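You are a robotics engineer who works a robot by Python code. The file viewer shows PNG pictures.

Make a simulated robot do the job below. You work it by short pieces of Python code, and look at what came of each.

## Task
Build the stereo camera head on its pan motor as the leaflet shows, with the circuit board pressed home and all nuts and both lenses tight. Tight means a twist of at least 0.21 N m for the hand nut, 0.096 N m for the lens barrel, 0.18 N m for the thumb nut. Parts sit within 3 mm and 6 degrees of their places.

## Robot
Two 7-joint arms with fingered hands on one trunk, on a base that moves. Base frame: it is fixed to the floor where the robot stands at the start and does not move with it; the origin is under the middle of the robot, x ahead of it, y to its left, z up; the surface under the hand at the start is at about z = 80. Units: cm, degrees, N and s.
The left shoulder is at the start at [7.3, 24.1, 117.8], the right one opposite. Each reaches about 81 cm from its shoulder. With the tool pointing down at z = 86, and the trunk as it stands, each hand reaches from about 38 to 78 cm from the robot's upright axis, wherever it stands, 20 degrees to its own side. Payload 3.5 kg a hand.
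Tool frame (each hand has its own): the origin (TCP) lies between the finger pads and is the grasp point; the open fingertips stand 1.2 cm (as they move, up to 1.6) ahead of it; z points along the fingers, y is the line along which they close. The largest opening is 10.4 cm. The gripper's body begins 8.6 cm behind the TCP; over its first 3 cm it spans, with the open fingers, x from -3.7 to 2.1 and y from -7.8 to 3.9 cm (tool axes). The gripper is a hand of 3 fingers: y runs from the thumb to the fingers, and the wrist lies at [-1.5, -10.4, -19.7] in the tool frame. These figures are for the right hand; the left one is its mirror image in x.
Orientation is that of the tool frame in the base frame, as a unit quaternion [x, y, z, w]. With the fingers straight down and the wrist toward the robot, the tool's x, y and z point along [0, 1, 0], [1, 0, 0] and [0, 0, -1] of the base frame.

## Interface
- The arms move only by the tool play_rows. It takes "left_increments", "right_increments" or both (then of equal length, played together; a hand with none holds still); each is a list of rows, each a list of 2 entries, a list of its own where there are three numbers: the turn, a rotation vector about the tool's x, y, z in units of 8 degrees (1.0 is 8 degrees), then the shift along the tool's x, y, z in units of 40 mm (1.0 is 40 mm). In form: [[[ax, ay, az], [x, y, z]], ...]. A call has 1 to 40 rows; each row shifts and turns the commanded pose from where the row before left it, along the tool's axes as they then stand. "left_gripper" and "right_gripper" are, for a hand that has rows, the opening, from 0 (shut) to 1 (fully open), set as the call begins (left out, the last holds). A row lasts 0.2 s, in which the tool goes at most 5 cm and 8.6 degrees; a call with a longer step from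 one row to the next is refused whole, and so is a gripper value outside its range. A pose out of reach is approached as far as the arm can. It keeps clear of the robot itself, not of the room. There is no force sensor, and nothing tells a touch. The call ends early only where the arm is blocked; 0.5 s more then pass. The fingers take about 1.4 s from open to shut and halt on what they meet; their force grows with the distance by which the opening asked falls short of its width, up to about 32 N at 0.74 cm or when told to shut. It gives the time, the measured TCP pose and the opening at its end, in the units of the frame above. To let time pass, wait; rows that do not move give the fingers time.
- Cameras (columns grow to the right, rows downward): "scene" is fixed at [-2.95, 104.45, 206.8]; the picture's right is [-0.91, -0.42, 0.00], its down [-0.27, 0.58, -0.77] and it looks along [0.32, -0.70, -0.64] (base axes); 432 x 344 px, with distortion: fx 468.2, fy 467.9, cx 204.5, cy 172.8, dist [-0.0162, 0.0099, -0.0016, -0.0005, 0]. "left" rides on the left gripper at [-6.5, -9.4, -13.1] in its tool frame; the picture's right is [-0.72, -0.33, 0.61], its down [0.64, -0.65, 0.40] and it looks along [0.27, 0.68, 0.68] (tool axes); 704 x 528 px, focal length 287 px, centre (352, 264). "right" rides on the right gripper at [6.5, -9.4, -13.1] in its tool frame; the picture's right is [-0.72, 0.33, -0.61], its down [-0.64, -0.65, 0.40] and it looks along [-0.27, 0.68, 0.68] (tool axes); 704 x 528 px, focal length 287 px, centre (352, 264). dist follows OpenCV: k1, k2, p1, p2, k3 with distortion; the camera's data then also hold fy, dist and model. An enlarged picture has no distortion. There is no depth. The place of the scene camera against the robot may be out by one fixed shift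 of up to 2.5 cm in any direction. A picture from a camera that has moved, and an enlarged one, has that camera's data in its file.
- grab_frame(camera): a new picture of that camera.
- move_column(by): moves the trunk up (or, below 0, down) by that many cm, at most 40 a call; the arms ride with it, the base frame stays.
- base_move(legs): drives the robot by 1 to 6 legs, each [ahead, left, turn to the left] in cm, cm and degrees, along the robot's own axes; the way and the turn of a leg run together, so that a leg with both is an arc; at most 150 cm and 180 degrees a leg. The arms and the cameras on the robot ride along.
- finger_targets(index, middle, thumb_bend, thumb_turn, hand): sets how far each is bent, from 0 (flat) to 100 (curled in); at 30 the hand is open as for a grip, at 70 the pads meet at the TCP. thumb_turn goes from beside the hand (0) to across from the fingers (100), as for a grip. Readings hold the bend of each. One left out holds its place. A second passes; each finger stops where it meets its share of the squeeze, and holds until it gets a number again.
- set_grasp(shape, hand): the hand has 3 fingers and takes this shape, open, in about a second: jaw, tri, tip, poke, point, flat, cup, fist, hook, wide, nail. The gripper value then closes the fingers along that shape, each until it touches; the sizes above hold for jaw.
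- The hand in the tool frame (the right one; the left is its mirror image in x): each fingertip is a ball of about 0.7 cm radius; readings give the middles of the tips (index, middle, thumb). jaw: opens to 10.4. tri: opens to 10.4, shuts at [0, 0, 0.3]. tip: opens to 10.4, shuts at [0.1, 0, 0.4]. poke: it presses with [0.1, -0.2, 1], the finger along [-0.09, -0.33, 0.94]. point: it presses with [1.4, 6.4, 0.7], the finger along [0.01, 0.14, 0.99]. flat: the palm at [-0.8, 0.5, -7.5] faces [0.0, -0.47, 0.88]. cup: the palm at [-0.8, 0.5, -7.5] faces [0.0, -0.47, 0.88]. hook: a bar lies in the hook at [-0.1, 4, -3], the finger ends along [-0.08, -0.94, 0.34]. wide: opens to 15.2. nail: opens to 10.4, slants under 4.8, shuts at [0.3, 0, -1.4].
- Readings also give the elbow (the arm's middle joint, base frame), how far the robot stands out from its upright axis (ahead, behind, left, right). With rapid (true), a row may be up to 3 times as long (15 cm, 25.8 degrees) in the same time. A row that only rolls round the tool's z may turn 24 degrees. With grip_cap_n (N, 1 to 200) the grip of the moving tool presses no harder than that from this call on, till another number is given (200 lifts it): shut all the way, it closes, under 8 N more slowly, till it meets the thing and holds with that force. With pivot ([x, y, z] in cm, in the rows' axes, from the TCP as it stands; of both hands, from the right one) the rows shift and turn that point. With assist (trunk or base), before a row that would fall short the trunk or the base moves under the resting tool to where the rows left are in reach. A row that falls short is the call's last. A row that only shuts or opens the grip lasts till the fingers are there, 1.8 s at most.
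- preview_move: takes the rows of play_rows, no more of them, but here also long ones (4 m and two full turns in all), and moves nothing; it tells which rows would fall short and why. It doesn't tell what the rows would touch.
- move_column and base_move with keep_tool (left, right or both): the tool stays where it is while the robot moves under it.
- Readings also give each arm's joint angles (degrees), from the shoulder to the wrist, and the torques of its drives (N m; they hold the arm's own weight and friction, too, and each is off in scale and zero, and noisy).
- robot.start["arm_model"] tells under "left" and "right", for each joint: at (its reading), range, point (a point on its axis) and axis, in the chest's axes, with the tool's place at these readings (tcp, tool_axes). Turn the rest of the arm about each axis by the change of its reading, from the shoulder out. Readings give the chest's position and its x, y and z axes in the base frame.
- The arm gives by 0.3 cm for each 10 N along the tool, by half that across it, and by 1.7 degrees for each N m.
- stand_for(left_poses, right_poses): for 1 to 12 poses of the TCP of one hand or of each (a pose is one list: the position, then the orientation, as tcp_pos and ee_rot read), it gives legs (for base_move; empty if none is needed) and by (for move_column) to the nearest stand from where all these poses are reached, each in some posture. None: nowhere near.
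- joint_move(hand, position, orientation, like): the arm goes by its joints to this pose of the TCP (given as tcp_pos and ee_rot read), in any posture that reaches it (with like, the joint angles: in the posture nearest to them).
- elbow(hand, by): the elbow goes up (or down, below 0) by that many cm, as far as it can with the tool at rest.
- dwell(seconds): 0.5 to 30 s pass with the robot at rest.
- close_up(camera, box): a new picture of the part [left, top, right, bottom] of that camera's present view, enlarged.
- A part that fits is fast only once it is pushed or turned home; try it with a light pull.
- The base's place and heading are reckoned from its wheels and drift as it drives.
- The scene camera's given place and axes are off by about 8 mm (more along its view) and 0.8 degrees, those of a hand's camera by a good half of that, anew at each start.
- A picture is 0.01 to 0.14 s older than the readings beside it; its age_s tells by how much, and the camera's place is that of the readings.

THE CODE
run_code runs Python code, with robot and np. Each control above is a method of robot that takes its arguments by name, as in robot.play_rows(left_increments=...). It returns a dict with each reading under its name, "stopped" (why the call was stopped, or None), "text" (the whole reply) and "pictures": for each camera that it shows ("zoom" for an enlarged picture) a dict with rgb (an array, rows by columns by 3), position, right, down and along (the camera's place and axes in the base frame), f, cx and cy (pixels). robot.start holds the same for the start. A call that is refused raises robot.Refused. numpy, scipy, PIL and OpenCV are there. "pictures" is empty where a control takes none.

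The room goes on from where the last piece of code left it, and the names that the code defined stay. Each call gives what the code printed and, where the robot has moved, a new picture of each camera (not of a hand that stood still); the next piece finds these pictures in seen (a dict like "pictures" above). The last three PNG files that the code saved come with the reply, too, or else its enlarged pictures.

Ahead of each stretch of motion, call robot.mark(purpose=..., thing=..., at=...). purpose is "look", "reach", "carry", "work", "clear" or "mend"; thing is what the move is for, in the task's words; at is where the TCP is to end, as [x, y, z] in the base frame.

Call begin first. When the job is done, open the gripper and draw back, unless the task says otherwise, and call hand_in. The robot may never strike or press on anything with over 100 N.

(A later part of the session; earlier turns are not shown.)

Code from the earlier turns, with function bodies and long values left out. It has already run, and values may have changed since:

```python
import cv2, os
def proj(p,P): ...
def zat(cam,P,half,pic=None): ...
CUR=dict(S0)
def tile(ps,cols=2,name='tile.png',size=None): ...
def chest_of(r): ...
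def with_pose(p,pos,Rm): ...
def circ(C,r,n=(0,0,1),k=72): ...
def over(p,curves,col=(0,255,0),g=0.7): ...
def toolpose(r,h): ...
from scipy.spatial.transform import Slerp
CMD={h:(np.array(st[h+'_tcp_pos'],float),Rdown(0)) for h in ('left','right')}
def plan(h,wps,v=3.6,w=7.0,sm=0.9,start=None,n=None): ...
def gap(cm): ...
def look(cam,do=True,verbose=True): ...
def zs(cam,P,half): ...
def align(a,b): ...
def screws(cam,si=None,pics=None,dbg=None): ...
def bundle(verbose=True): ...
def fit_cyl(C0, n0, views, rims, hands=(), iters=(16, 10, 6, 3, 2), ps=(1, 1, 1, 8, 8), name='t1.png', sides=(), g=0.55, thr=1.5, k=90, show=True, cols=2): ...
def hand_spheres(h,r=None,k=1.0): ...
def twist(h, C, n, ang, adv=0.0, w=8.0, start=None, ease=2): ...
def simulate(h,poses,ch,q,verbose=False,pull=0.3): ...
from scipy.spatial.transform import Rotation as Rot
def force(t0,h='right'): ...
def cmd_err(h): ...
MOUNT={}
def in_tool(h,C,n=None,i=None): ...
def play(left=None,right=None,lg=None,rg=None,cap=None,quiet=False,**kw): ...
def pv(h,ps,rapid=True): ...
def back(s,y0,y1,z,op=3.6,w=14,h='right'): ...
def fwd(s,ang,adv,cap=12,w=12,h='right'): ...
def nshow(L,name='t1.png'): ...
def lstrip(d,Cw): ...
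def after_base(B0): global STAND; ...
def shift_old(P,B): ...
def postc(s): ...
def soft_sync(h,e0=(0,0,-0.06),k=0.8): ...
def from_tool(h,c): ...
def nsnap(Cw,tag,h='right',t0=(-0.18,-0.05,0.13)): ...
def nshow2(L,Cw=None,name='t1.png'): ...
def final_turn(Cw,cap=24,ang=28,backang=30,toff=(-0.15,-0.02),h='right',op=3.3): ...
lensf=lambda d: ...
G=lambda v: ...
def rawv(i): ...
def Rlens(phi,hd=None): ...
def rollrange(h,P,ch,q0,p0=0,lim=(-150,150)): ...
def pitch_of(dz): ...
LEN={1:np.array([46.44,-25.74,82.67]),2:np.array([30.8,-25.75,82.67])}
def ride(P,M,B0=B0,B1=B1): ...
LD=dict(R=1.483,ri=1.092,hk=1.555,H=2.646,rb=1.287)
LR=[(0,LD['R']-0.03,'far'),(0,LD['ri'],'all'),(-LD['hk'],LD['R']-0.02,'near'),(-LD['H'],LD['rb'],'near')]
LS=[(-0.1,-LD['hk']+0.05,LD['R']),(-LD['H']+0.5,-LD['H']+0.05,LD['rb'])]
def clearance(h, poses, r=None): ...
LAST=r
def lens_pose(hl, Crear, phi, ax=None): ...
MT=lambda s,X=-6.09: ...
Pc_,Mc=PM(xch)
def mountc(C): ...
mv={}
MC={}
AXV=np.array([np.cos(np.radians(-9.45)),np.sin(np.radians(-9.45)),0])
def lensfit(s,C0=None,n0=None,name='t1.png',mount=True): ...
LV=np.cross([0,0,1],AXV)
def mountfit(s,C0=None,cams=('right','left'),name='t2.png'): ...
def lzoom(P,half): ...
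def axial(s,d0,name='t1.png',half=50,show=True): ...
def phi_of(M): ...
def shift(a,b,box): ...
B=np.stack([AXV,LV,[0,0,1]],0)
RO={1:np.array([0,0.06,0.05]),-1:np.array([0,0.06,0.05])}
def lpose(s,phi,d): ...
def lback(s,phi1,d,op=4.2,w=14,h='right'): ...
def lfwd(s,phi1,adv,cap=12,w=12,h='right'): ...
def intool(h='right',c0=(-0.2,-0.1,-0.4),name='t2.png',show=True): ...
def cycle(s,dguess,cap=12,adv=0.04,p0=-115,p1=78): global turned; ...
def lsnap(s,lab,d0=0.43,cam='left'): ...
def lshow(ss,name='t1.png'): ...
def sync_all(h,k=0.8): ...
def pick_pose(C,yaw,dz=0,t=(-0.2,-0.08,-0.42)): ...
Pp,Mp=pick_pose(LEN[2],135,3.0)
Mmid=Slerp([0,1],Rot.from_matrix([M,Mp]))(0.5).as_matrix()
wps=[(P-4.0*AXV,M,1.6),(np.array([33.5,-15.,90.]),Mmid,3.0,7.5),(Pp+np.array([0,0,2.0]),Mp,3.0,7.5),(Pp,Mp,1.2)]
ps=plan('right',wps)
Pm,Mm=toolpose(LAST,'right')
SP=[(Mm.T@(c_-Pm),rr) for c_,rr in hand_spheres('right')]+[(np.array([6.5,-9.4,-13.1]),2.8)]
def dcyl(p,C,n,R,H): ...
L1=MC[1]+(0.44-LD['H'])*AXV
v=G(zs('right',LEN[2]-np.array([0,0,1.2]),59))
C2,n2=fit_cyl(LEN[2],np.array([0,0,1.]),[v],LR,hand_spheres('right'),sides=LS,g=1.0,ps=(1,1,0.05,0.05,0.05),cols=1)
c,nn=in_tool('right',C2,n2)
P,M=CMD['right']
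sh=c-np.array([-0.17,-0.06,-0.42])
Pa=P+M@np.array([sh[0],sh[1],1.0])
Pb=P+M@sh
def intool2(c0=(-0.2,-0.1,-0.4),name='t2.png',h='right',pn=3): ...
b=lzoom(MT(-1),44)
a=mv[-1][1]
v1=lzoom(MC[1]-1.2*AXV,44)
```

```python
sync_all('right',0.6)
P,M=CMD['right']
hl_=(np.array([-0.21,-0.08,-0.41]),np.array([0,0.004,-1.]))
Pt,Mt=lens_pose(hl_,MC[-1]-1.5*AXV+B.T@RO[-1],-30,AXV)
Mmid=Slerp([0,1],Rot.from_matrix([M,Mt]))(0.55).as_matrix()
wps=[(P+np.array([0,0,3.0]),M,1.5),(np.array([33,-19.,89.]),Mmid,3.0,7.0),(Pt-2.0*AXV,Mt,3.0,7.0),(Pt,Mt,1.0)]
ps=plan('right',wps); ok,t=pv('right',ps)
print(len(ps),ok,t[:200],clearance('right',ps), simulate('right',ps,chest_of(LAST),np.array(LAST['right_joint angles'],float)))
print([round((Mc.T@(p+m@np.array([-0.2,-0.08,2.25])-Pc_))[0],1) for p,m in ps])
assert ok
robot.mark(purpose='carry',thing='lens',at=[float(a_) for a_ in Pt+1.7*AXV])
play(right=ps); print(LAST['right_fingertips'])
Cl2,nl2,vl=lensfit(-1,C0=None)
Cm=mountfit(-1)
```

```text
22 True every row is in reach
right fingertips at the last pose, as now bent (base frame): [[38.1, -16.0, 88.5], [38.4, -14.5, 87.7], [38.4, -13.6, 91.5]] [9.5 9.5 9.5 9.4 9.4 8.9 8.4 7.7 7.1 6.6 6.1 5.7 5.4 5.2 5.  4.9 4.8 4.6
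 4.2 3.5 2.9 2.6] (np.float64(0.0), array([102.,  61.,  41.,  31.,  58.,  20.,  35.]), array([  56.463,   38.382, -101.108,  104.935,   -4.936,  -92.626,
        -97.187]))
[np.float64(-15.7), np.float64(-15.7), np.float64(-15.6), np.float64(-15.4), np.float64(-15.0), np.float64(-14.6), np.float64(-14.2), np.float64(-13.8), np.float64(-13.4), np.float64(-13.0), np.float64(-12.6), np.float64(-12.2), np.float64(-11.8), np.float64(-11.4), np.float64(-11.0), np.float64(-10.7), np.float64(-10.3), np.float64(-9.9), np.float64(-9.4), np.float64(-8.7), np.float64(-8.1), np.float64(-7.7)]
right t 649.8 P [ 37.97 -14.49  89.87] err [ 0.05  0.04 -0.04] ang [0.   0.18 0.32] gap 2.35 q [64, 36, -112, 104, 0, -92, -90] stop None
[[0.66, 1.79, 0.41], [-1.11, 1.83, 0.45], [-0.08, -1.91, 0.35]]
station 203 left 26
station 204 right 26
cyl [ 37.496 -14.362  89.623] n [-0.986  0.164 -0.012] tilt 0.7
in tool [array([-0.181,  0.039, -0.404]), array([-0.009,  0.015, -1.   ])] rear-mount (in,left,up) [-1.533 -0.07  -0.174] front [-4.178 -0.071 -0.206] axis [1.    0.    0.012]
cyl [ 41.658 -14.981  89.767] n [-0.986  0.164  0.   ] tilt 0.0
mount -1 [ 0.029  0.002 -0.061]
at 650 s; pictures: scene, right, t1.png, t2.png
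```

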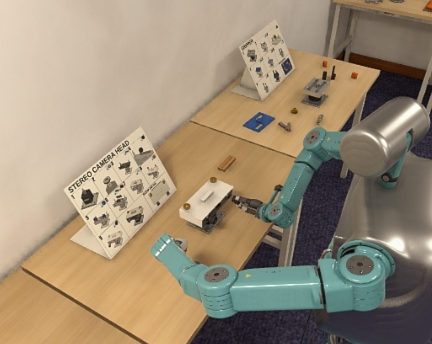

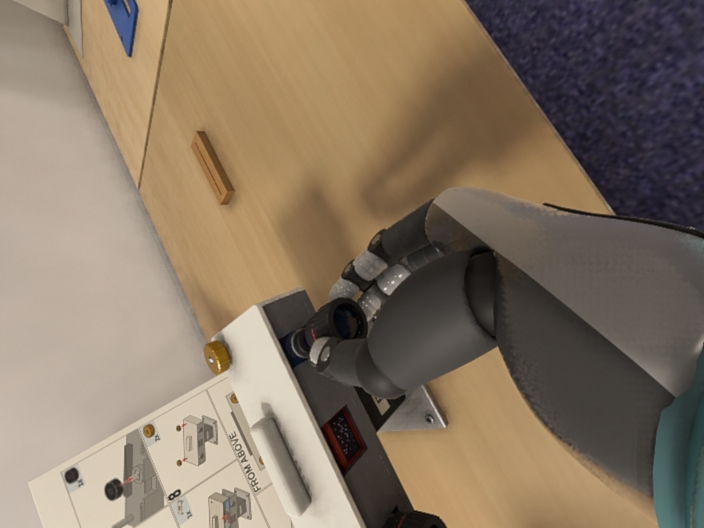

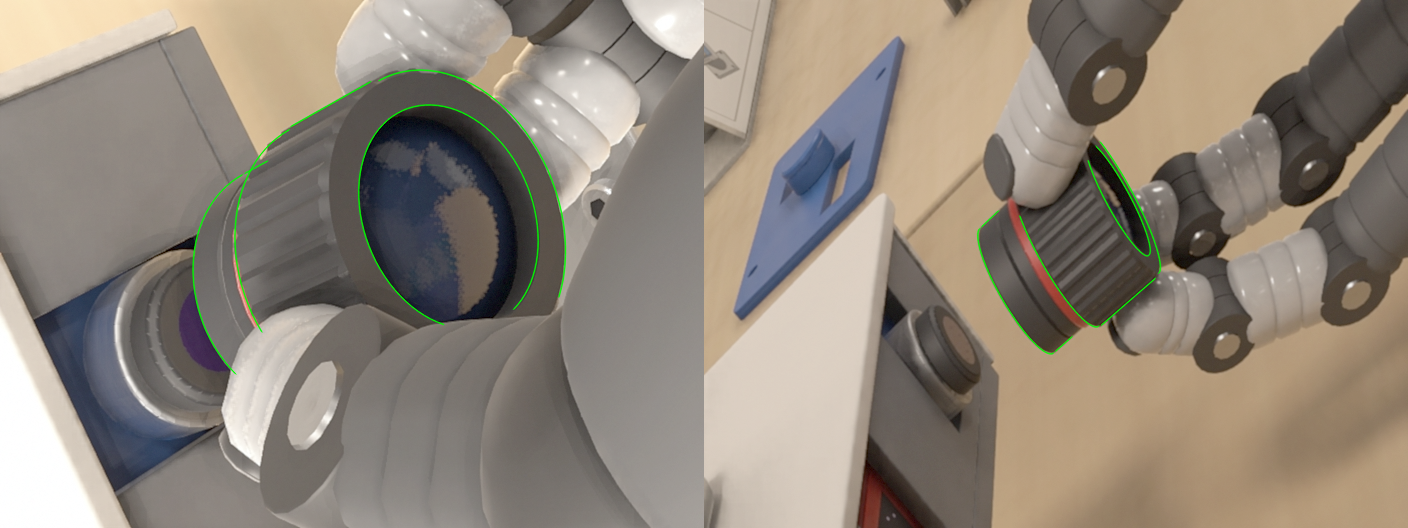

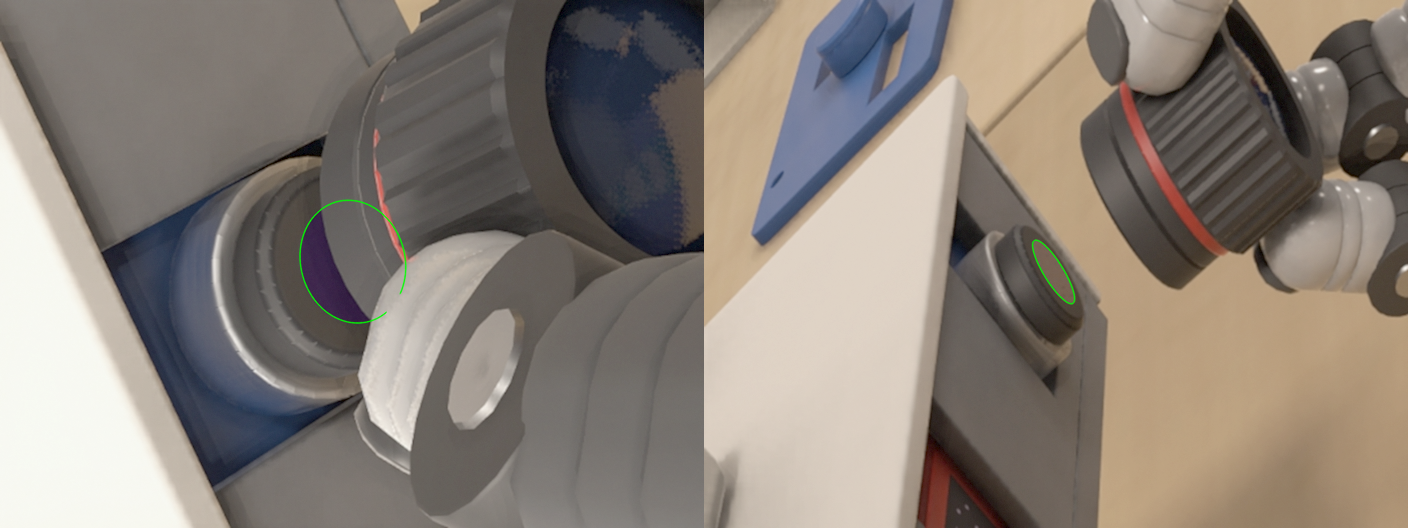

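```python
MC[-1]=Cm.copy(); LREF=203
P,M=CMD['right']; rear=Cl2-LD['H']*nl2
Rr=align((-nl2*0.7+0.3*AXV)/np.linalg.norm(-nl2*0.7+0.3*AXV),AXV); print(np.degrees(Rot.from_matrix(Rr).as_rotvec()))
tgt=MC[-1]-0.2*AXV
P2=tgt+Rr@(P-rear); M2=Rr@M
play(right=plan('right',[(P2,M2,0.7)],sm=0.6))
Cl2,nl2,vl=lensfit(-1)
mv2=[G(zs(c,MC[-1],44)) for c in ('right','left')]
tile([over(v,[circ(MC[-1]+0.5*AXV,1.0,AXV)],g=1.0) for v in mv2],2,'t2.png')
```

```text
[ 0.079  0.476 -0.005]
right t 651.2 P [ 39.35 -14.63  90.01] err [ 0.08  0.05 -0.03] ang [-0.29  0.13  0.1 ] gap 2.35 q [66, 36, -112, 102, 2, -90, -91] stop None
station 205 left 26
station 206 right 26
cyl [ 38.877 -14.459  89.797] n [-0.987  0.162 -0.002] tilt 0.2
in tool [array([-0.177,  0.032, -0.417]), array([-0.006,  0.014, -1.   ])] rear-mount (in,left,up) [-0.183  0.064  0.035] front [-2.829  0.059  0.03 ] axis [1.    0.002 0.002]
at 651 s; pictures: scene, right, t1.png, t2.png
```

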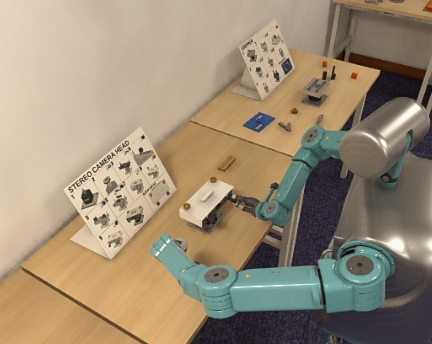

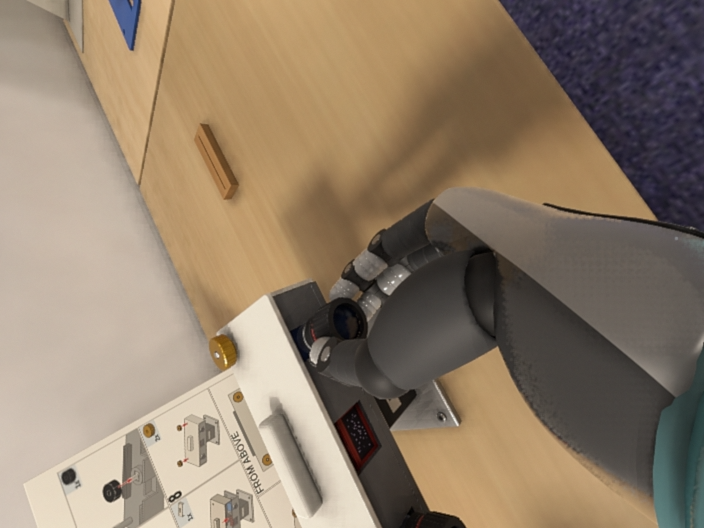

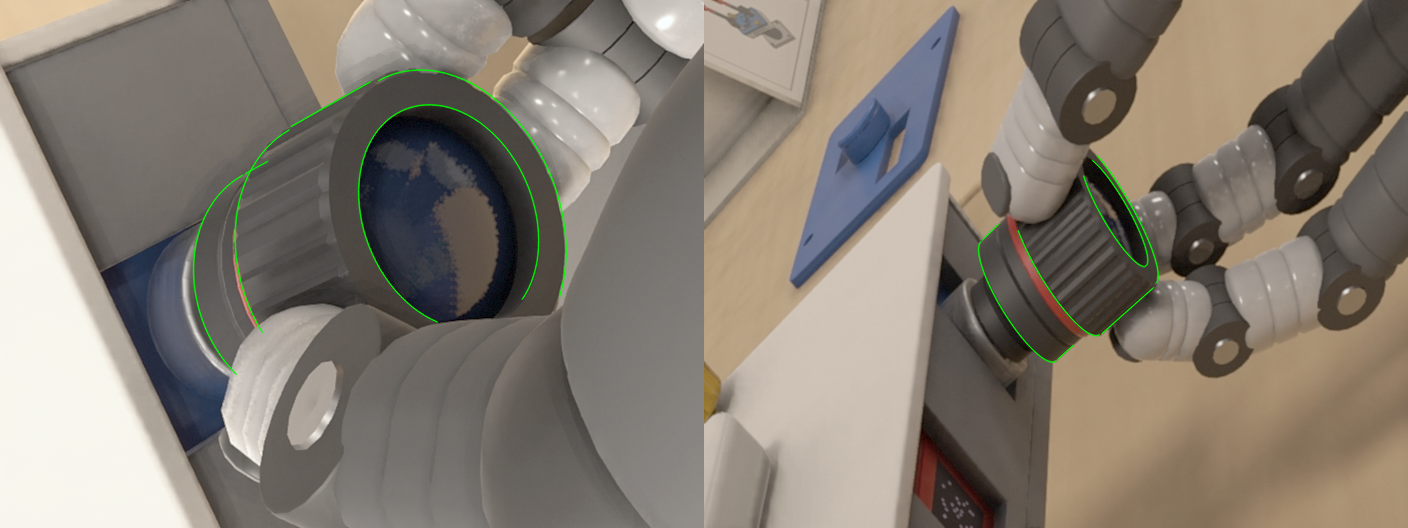

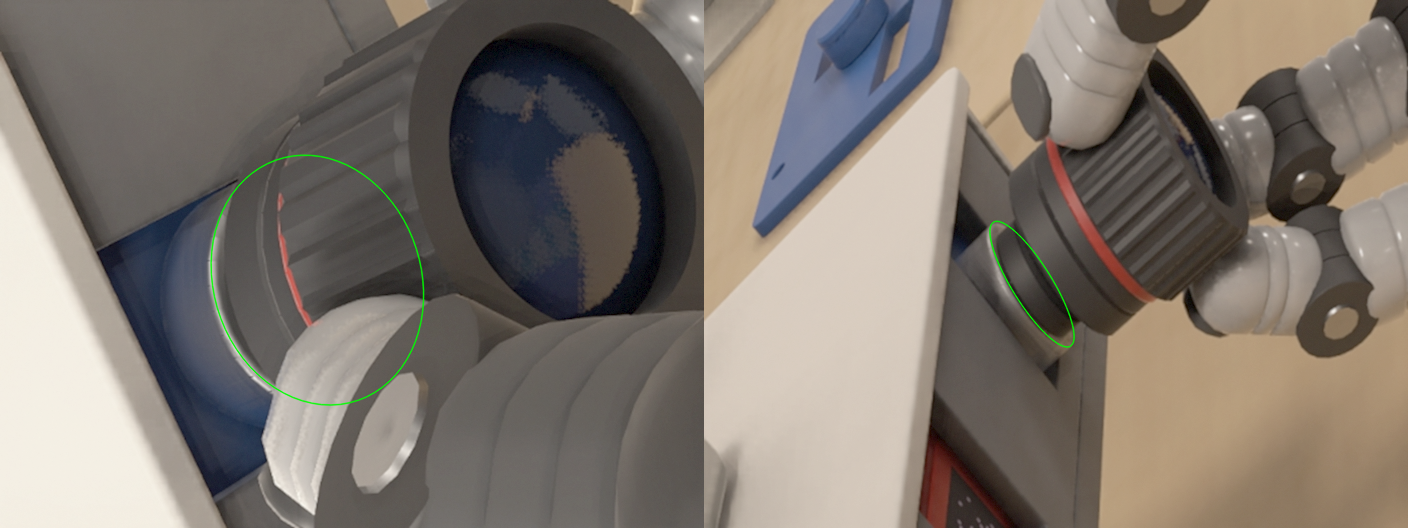

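```python
t0=np.array(LAST['right_joint torques']); e0=cmd_err('right')
P,M=CMD['right']; lat=-0.05*LV+np.array([0,0,-0.03])
play(right=[(P+lat+a_*AXV,M) for a_ in (0.07,0.2,0.34,0.47)])
print(force(t0), cmd_err('right')-e0, LAST['right_fingertips'])
Cl2,nl2,vl=lensfit(-1)
d,vA=axial(-1,0.2,name='t2.png',half=44)
```

```text
right t 652.3 P [ 39.74 -14.7   89.98] err [ 0.01  0.1  -0.03] ang [-0.29  0.13  0.1 ] gap 2.35 q [66, 36, -112, 102, 3, -90, -91] stop None
[ 1.9 -0.9  1.6] [-0.065  0.056  0.   ] [[0.69, 1.66, 0.43], [-1.07, 1.82, 0.32], [-0.08, -1.91, 0.35]]
station 207 left 26
station 208 right 26
cyl [ 39.216 -14.541  89.743] n [-0.987  0.163 -0.007] tilt 0.4
in tool [array([-0.17 ,  0.006, -0.458]), array([-0.01 ,  0.017, -1.   ])] rear-mount (in,left,up) [ 0.165  0.035 -0.006] front [-2.481  0.033 -0.025] axis [1.    0.001 0.007]
depth 0.187 left -0.000 up -0.015
at 652 s; pictures: scene, right, t1.png, t2.png
```

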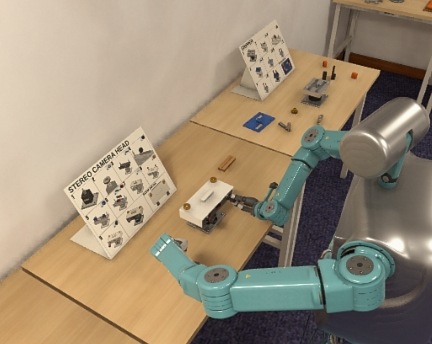

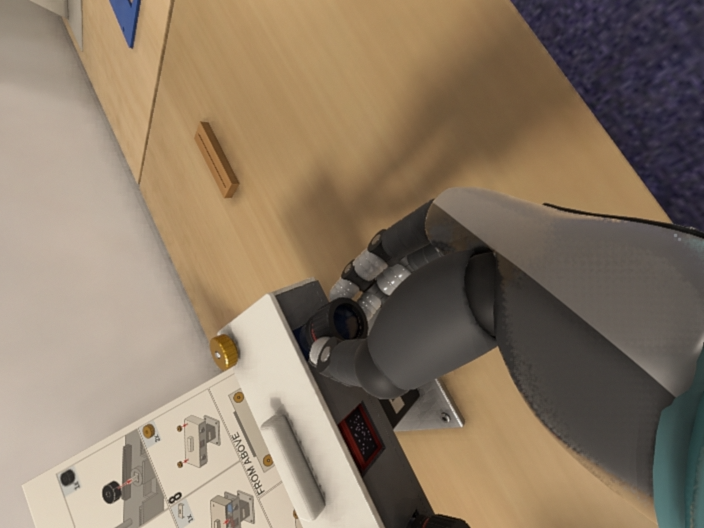

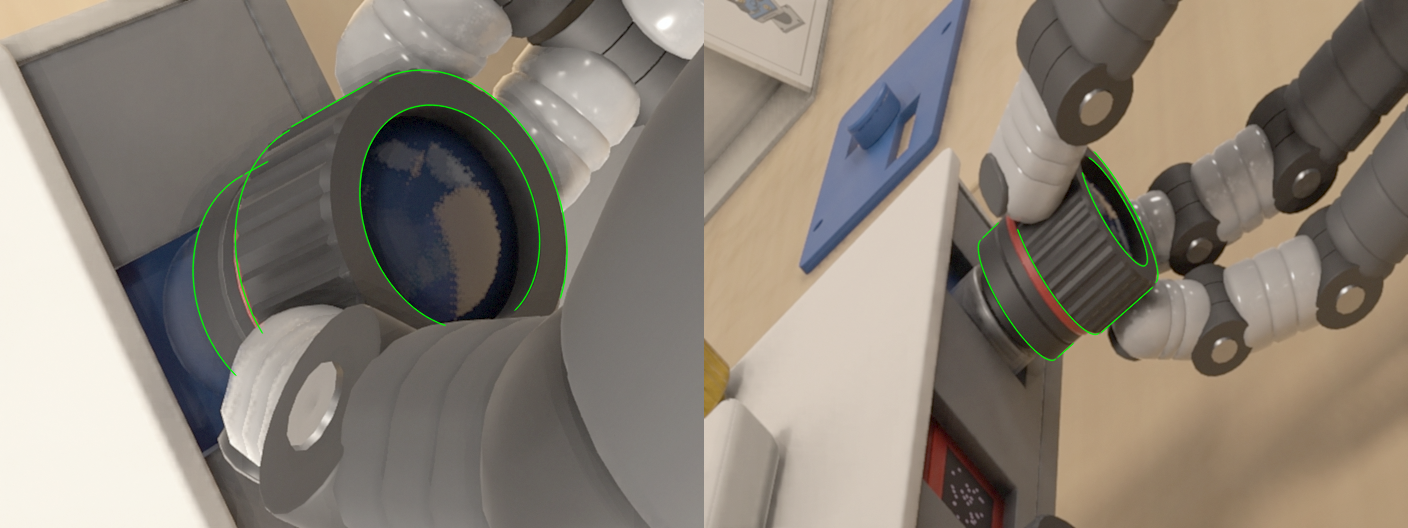

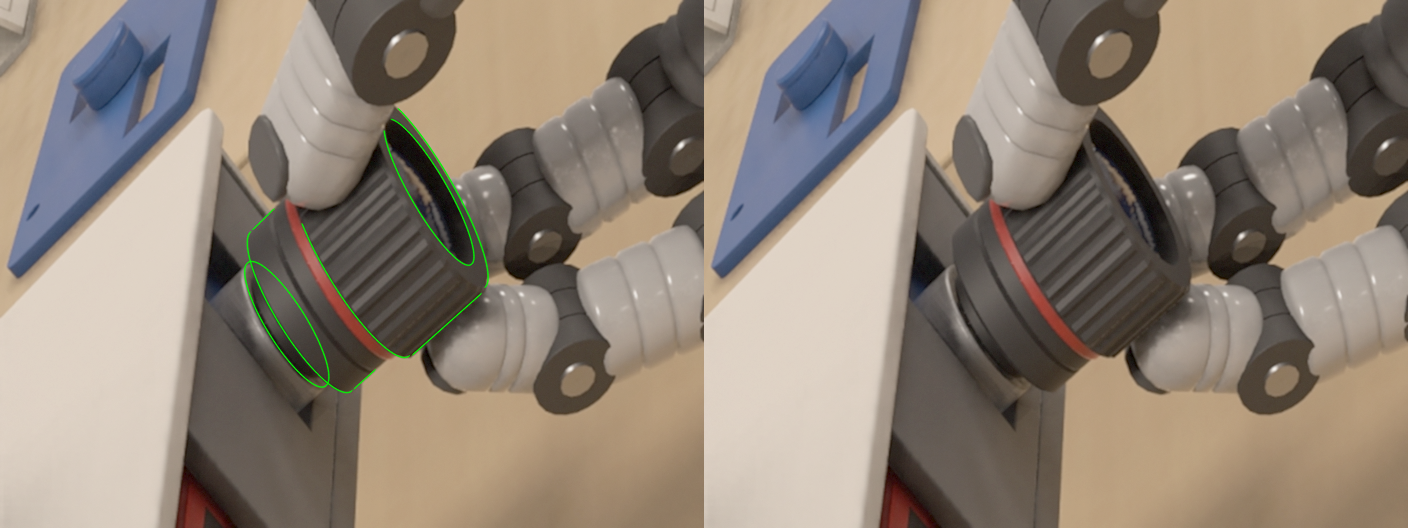

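```python
P,M=CMD['right']; Pm,Mm=toolpose(LAST,'right')
tc=np.array([-0.19,0.0,0]); print('axis in read frame',B@(Pm+Mm@tc-MC[-1]))
ax1=B@(Pm+Mm@tc-MC[-1])
Cc=P+M@tc
ps=twist('right',Cc,AXV,78-phi_of(M),adv=0.13,w=10)
ok,t=pv('right',ps); print(ok,t[:150], clearance('right',ps)); assert ok
robot.mark(purpose='work',thing='lens',at=[float(a) for a in ps[-1][0]])
play(right=ps); print(LAST['right_fingertips'],LAST['right_elbow'])
Pm,Mm=toolpose(LAST,'right'); print('axis in read frame',B@(Pm+Mm@tc-MC[-1]))
d,vB=axial(-1,0.22,half=44,name='t2.png')
P,M=CMD['right']; t1=np.array(LAST['right_joint torques']); Pm0=Pm
play(right=[(P-0.12*AXV,M),(P-0.24*AXV,M)])
print(force(t1), (toolpose(LAST,'right')[0]-Pm0)@AXV)
d,vC=axial(-1,0.2,half=44,name='t3.png')
for nm,box in (('collar',(215,275,250,335)),('lens rear',(250,245,290,330)),('cover',(180,90,240,160))):
    print(nm,shift(vB,vC,box))
print(proj(vB,MC[-1]-0.1*AXV)-proj(vB,MC[-1]))
tile([cv2.resize(v['rgb'][150:450,160:460],(750,750),interpolation=cv2.INTER_CUBIC) for v in (vB,vC)],2,'t1.png')
```

```text
axis in read frame [-1.939  0.126  0.117]
True every row is in reach
right fingertips at the last pose, as now bent (base frame): [[40.5, -13.3, 88.6], [40.5, -12.8, 90.3], [39.9, -16.6, 90.0]] [0.8 0.8 0.8 0.8 0.7 0.7 0.7 0.7 0.7 0.7 0.7 0.7 0.7]
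right t 655.2 P [ 39.76 -14.67  89.61] err [-0.12  0.03 -0.12] ang [-0.2   0.04  0.29] gap 2.37 q [30, 56, -72, 95, -95, -30, 51] stop None
[[0.69, 1.66, 0.43], [-1.07, 1.82, 0.32], [-0.08, -1.91, 0.35]] [1.73, -35.74, 110.2]
axis in read frame [-1.924  0.035  0.028]
depth 0.237 left -0.000 up 0.019
right t 655.8 P [ 39.66 -14.59  89.75] err [0.02 0.07 0.02] ang [-0.27  0.2   0.19] gap 2.32 q [30, 56, -72, 95, -95, -30, 50] stop None
[-6.7 -0.7  2.9] -0.11177787344316
depth 0.160 left -0.000 up 0.038
collar (np.float64(2.4), np.float64(-4.2), 0.94)
lens rear (np.float64(2.4), np.float64(-4.4), 0.99)
cover (np.float64(-0.2), np.float64(-0.8), 1.0)
[ 4.659 -4.364]
at 656 s; pictures: scene, right, t2.png, t3.png, t1.png
```

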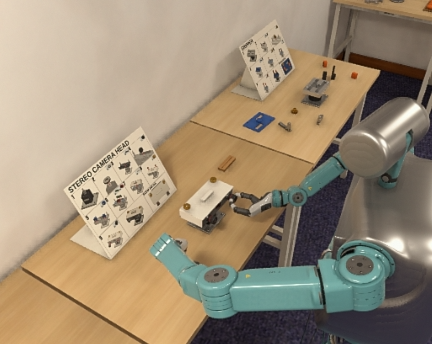

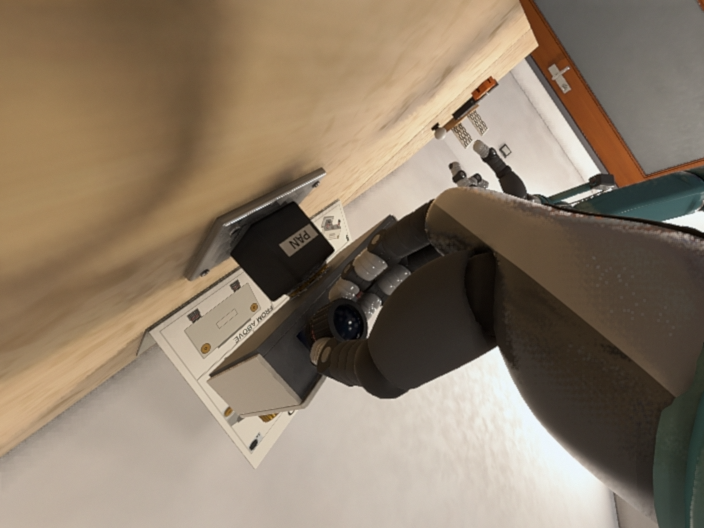

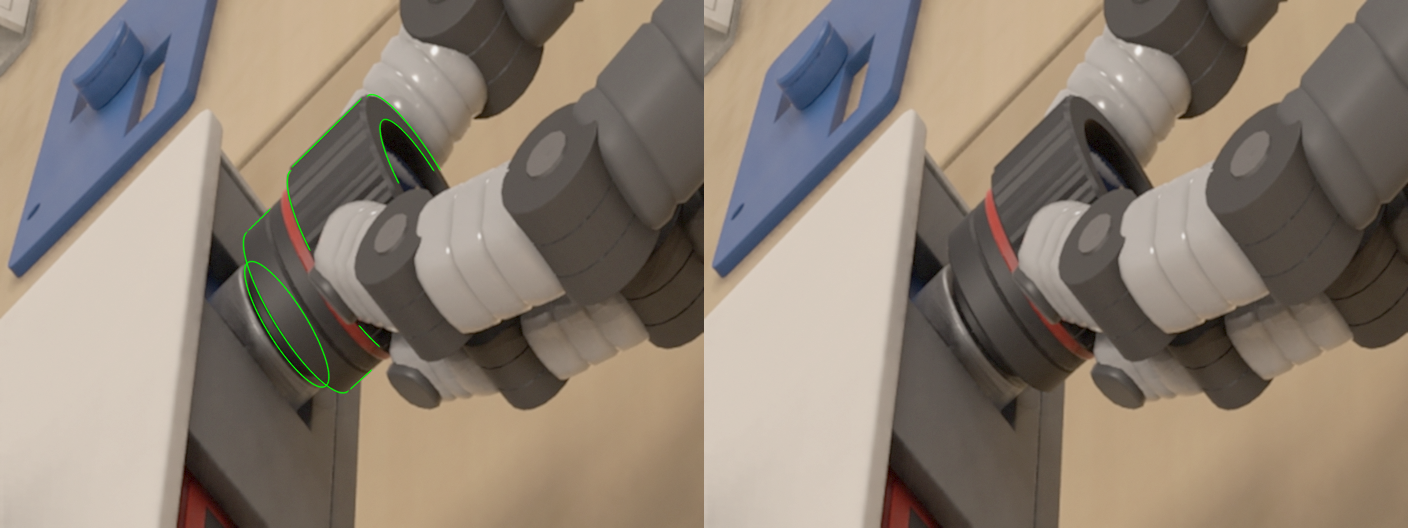

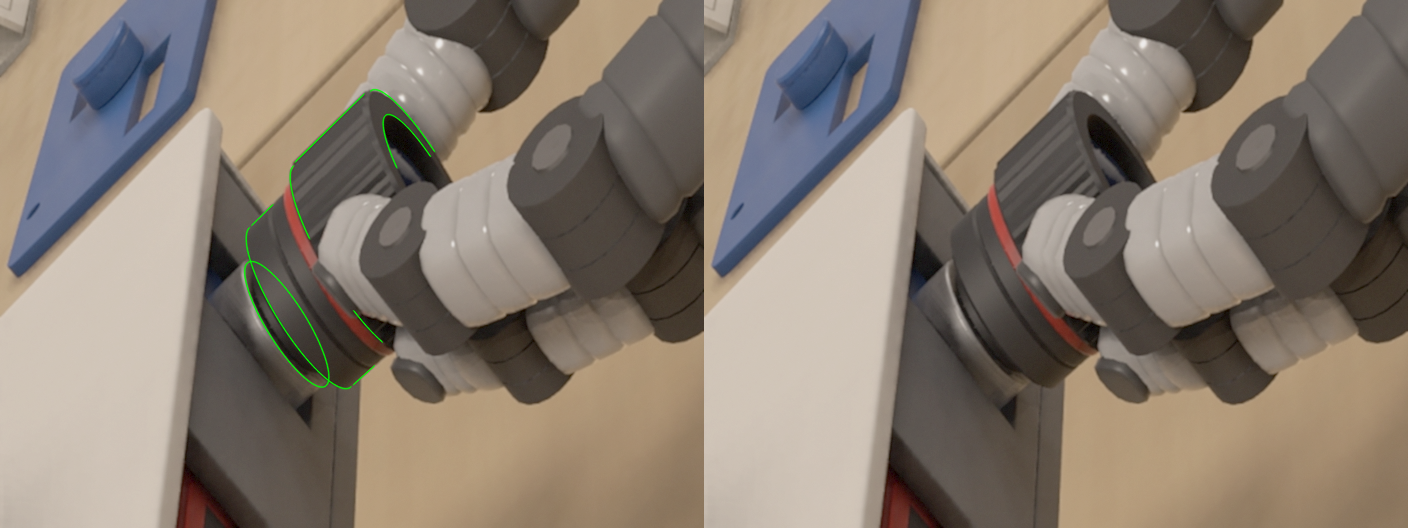

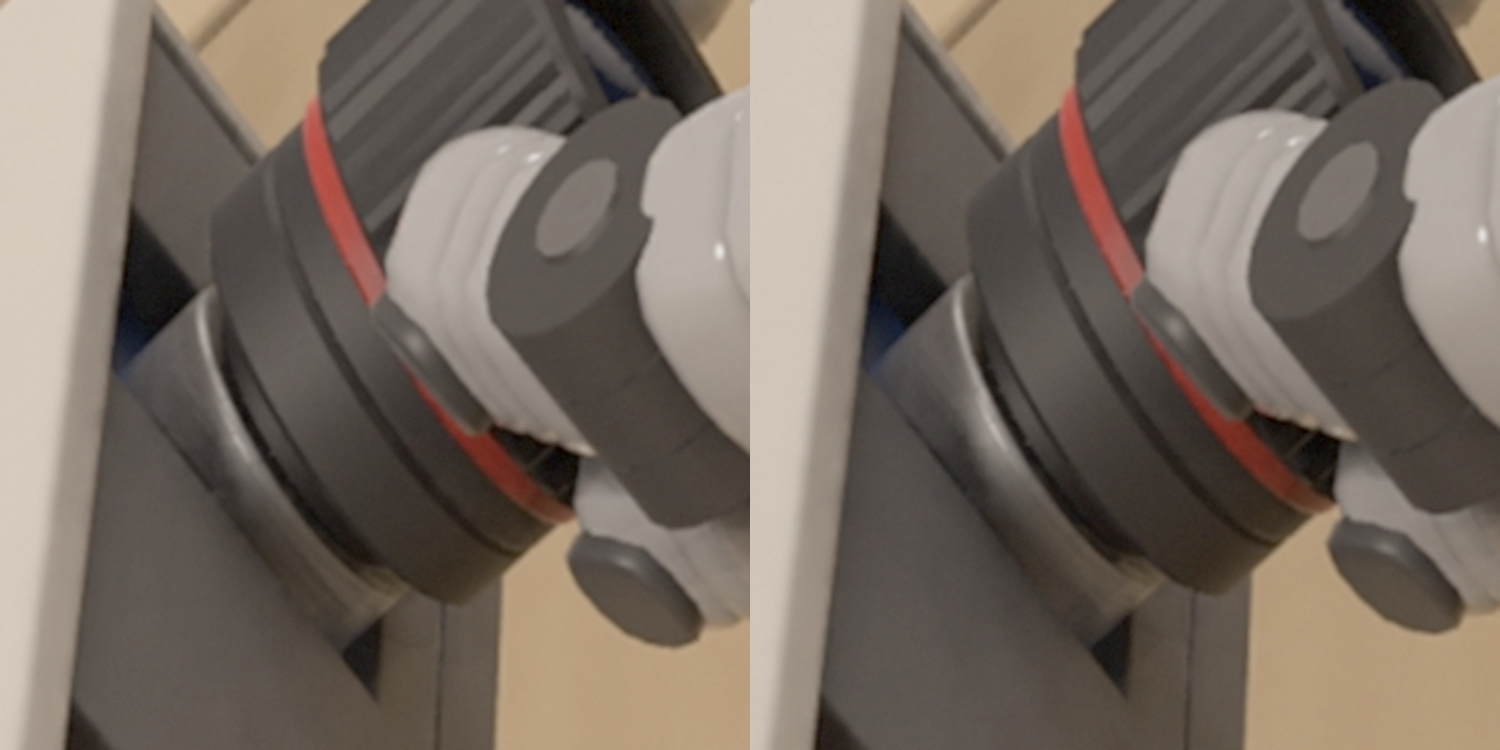

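```python
RO[-1]=np.array([0,0.08,0.075]); TO=np.array([-0.2,-0.06,0])
def lback(s,phi1,d,op=4.2,w=14,h='right'):
    P,M=CMD[h]; phi0=phi_of(M)
    play(**{h:[(P,M)],h[0]+'g':gap(op)},quiet=True); sync_all(h,0.7)
    st=lpose(s,phi0,d-0.1); C=MC[s]+B.T@RO[s]; dP=CMD[h][0]-st[0]; dR=Rot.from_matrix(CMD[h][1]@st[1].T).as_rotvec()
    for ww in (w,11,9,8):
        ps=twist(h,C,AXV,phi1-phi0,0,w=ww,start=st); N=len(ps)
        ps=[(p+dP*max(0,1-(i+1)/3)+0.1*AXV*np.clip((i-(N-4))/3,0,1),Rot.from_rotvec(dR*max(0,1-(i+1)/3)).as_matrix()@m) for i,(p,m) in enumerate(ps)]
        ok,t=pv(h,ps)
        if ok: break
        print('w',ww,t[:300])
    if not ok: raise RuntimeError('back swing not in reach')
    return play(**{h:ps},rapid=True)
def lfwd(s,phi1,adv,cap=12,w=12,h='right'):
    C=MC[s]+B.T@RO[s]; des=CMD[h]; phi0=phi_of(des[1]); soft_sync(h,e0=(0,0,0),k=0.5)
    ps=twist(h,C,AXV,phi1-phi0,adv,w=w,start=des); ok,t=pv(h,[des]+ps)
    if not ok: raise RuntimeError(t)
    play(**{h:[des]*4,h[0]+'g':0.0},cap=cap,quiet=True); print('  tips',LAST[h+'_fingertips'],LAST[h+'_opening'] if h+'_opening' in LAST else '')
    r=play(**{h:ps},rapid=True); print('  tips',LAST[h+'_fingertips']); return r
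turned=108; dl=[]
robot.mark(purpose='work',thing='lens',at=[float(a_) for a_ in lpose(-1,-115,0.21)[0]])
lback(-1,-115,0.21); d,vD=axial(-1,0.21,half=44); print(LAST['right_elbow']); a=intool()
```

```text
right t 661.2 P [ 39.9  -14.67  89.93] err [ 0.14 -0.12 -0.12] ang [-0.08 -0.14 -0.2 ] gap 4.1 q [49, 18, -110, 62, -30, -116, -157] stop None
depth 0.156 left -0.000 up -0.014
[12.44, -18.7, 104.8]
cyl [ 39.317 -14.386  89.736] n [-0.988  0.154 -0.005] tilt 0.7
in tool [-0.097 -0.245 -0.624]
at 661 s; pictures: scene, right, t1.png, t2.png
```

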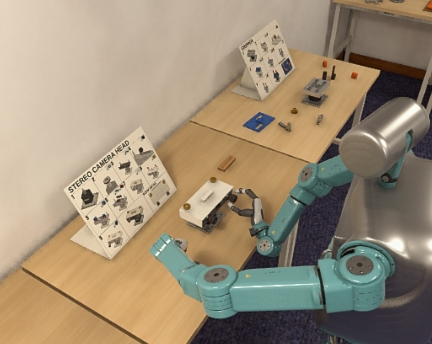

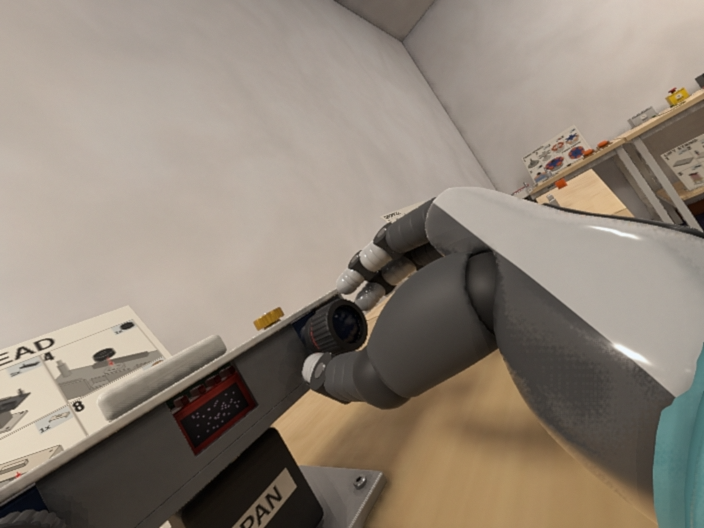

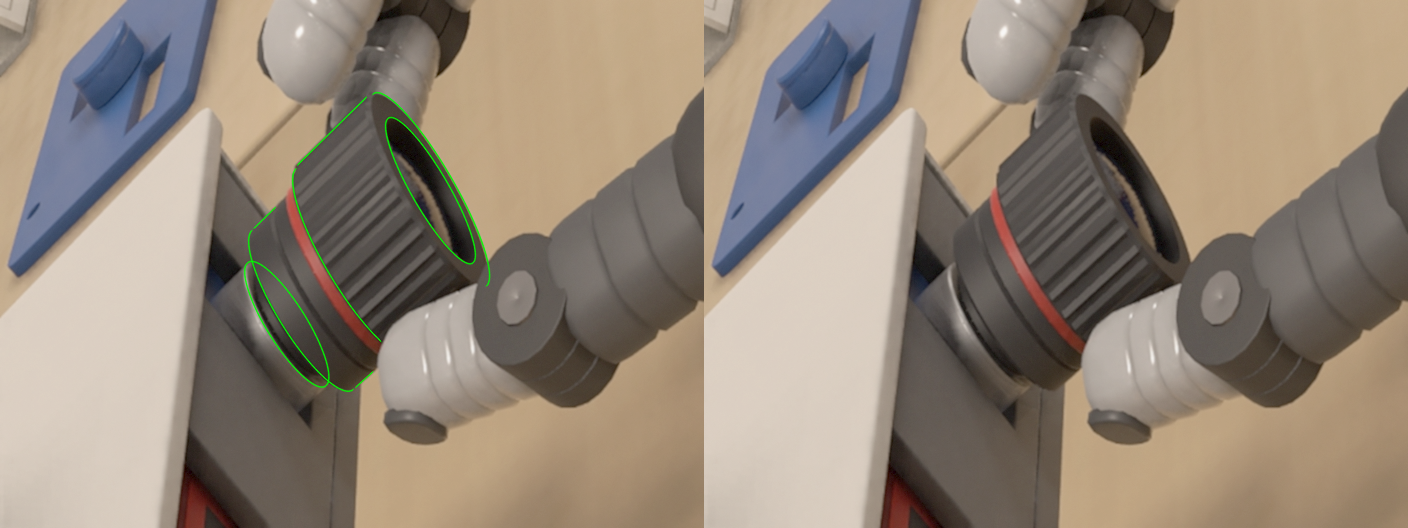

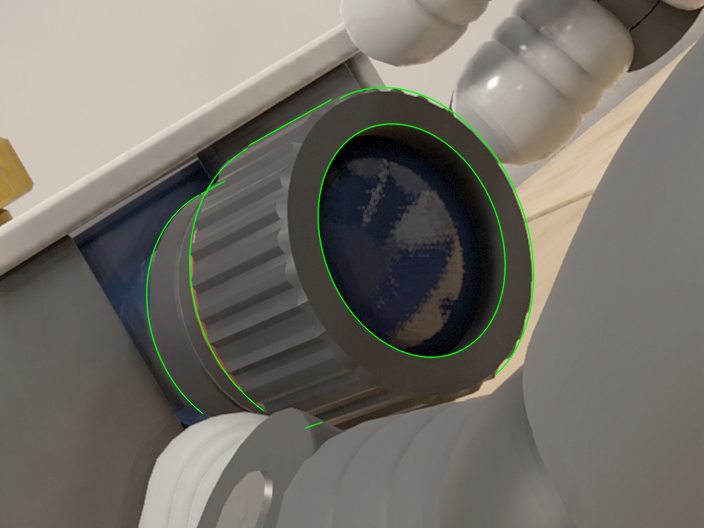

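```python
def cycle(s,dguess,cap=12,adv=0.04,p0=-109,p1=78):
    global turned
    robot.mark(purpose='work',thing='lens',at=[float(a_) for a_ in lpose(s,p1,dguess)[0]])
    lback(s,p0,dguess); d,v=axial(s,dguess,half=44); dl.append(round(d,3)); VS.append(v); print('  turned',turned,'elbow',LAST['right_elbow'])
    lfwd(s,p1,adv,cap=cap); turned+=p1-p0; print('  elbow',LAST['right_elbow'])
    return d
VS=[vD]
robot.mark(purpose='work',thing='lens',at=[float(a_) for a_ in lpose(-1,78,0.24)[0]])
lfwd(-1,78,0.03); turned+=193
for dg in (0.23,0.27):
    cycle(-1,dg)
    if LAST['right_fingertips'][2][0]<-0.18: print('thumb aside'); break
print(dl,turned)
```

```text
tips [[0.58, 1.81, 0.36], [-1.11, 1.76, 0.45], [0.02, -2.09, 0.25]] 
right t 666.6 P [ 39.74 -14.72  89.61] err [-0.05 -0.15 -0.02] ang [0.03 0.02 0.27] gap 2.07 q [-1, 35, -19, 95, -29, 9, -41] stop None
  tips [[0.55, 1.71, 0.38], [-1.11, 1.76, 0.45], [0.09, -1.97, 0.28]]
right t 675.4 P [ 39.7  -14.34  89.95] err [-0.08  0.24 -0.1 ] ang [-0.04 -0.11 -0.03] gap 3.79 q [49, 18, -108, 65, -29, -115, -154] stop None
depth 0.263 left 0.000 up -0.027
  turned 301 elbow [12.59, -18.92, 105.66]
  tips [[0.54, 1.73, 0.43], [-1.12, 1.91, 0.42], [0.13, -1.76, 0.33]] 
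right t 680.7 P [ 39.9  -14.5   89.47] err [ 0.08  0.08 -0.16] ang [ 0.09 -0.18 -0.11] gap 2.14 q [-1, 33, -18, 95, -37, 10, -35] stop None
  tips [[0.59, 1.75, 0.42], [-1.12, 1.91, 0.42], [-0.05, -1.93, 0.35]]
  elbow [-6.99, -28.16, 101.2]
right t 685.7 P [ 39.62 -14.56  90.16] err [-0.2   0.03  0.11] ang [ 0.16  0.36 -0.11] gap 4.05 q [50, 19, -109, 66, -27, -115, -153] stop None
depth 0.280 left 0.000 up -0.034
  turned 488 elbow [12.85, -19.14, 105.78]
  tips [[0.63, 1.71, 0.38], [-1.06, 1.76, 0.4], [0.01, -2.42, 0.32]] 
right t 691.0 P [ 39.85 -14.59  89.54] err [-0.01 -0.01 -0.09] ang [-0.04  0.17  0.02] gap 2.27 q [-1, 34, -18, 95, -35, 10, -36] stop None
  tips [[0.71, 1.46, 0.31], [-1.09, 1.63, 0.42], [0.12, -2.09, 0.24]]
  elbow [-7.14, -27.88, 101.25]
[np.float64(0.263), np.float64(0.28)] 675
at 691 s; pictures: scene, right, t1.png
```

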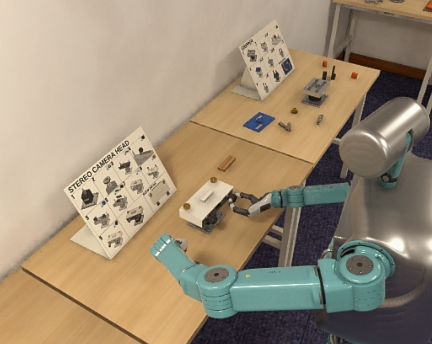

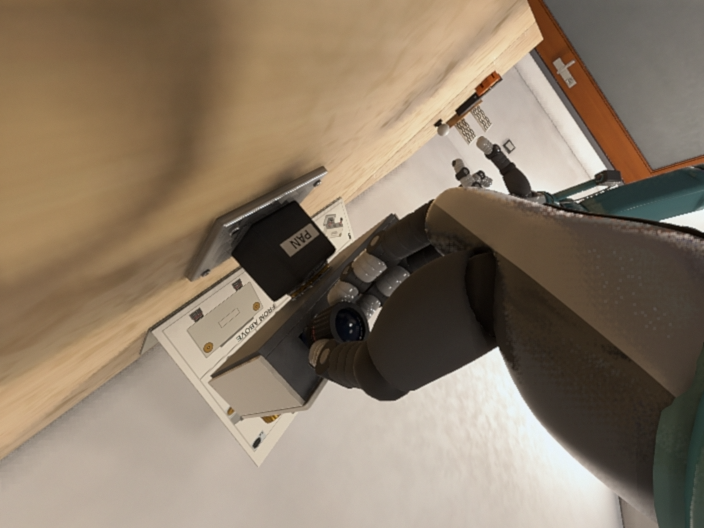

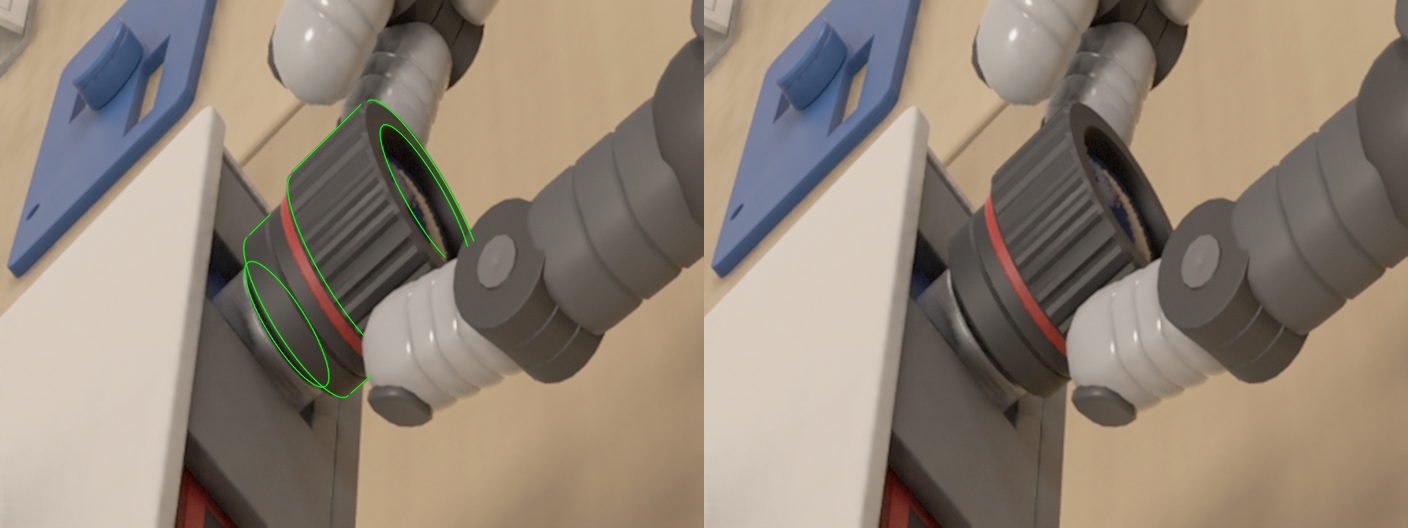

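```python
for dg,cap in ((0.31,12),(0.35,16)):
    cycle(-1,dg,cap=cap,p0=-107)
    if LAST['right_fingertips'][2][0]<-0.18: print('thumb aside'); break
print(dl,turned)
S=[lsnap(-1,'end of stroke',0.4)]
tile([VS[0],VS[-1],S[0]['v']],3,'t2.png',size=(600,450))
```

```text
right t 696.5 P [ 39.91 -14.7   89.96] err [ 0.05 -0.1  -0.09] ang [ 0.42 -0.27 -0.31] gap 4.22 q [50, 18, -110, 66, -25, -115, -150] stop None
depth 0.280 left 0.000 up -0.008
  turned 675 elbow [12.92, -19.25, 105.82]
  tips [[0.6, 1.81, 0.41], [-1.17, 1.68, 0.36], [-0.05, -2.12, 0.31]] 
right t 702.3 P [ 39.83 -14.58  89.63] err [-0.07  0.01 -0.  ] ang [ 0.19 -0.04 -0.21] gap 2.17 q [-2, 32, -17, 94, -40, 11, -32] stop None
  tips [[0.58, 1.66, 0.33], [-1.17, 1.68, 0.36], [0.12, -2.01, 0.28]]
  elbow [-7.5, -27.66, 100.96]
right t 707.3 P [ 39.74 -14.65  90.12] err [-0.16 -0.04  0.07] ang [ 0.03  0.04 -0.11] gap 4.16 q [50, 18, -110, 66, -25, -115, -151] stop None
depth 0.336 left 0.000 up -0.010
  turned 860 elbow [12.8, -19.27, 105.8]
  tips [[0.65, 1.76, 0.29], [-1.15, 1.8, 0.44], [-0.08, -1.93, 0.26]] 
right t 712.9 P [ 40.08 -14.7   89.6 ] err [ 0.14 -0.1  -0.03] ang [ 0.02 -0.14  0.29] gap 2.26 q [-1, 33, -18, 94, -38, 11, -34] stop None
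  tips [[0.65, 1.76, 0.29], [-1.14, 1.7, 0.36], [-0.08, -1.93, 0.26]]
  elbow [-7.25, -27.59, 101.02]
[np.float64(0.263), np.float64(0.28), np.float64(0.28), np.float64(0.336)] 1045
cyl [ 39.376 -14.359  89.84 ] n [-0.983  0.183  0.002] tilt 1.1
at 713 s; pictures: scene, t1.png, t2.png
```

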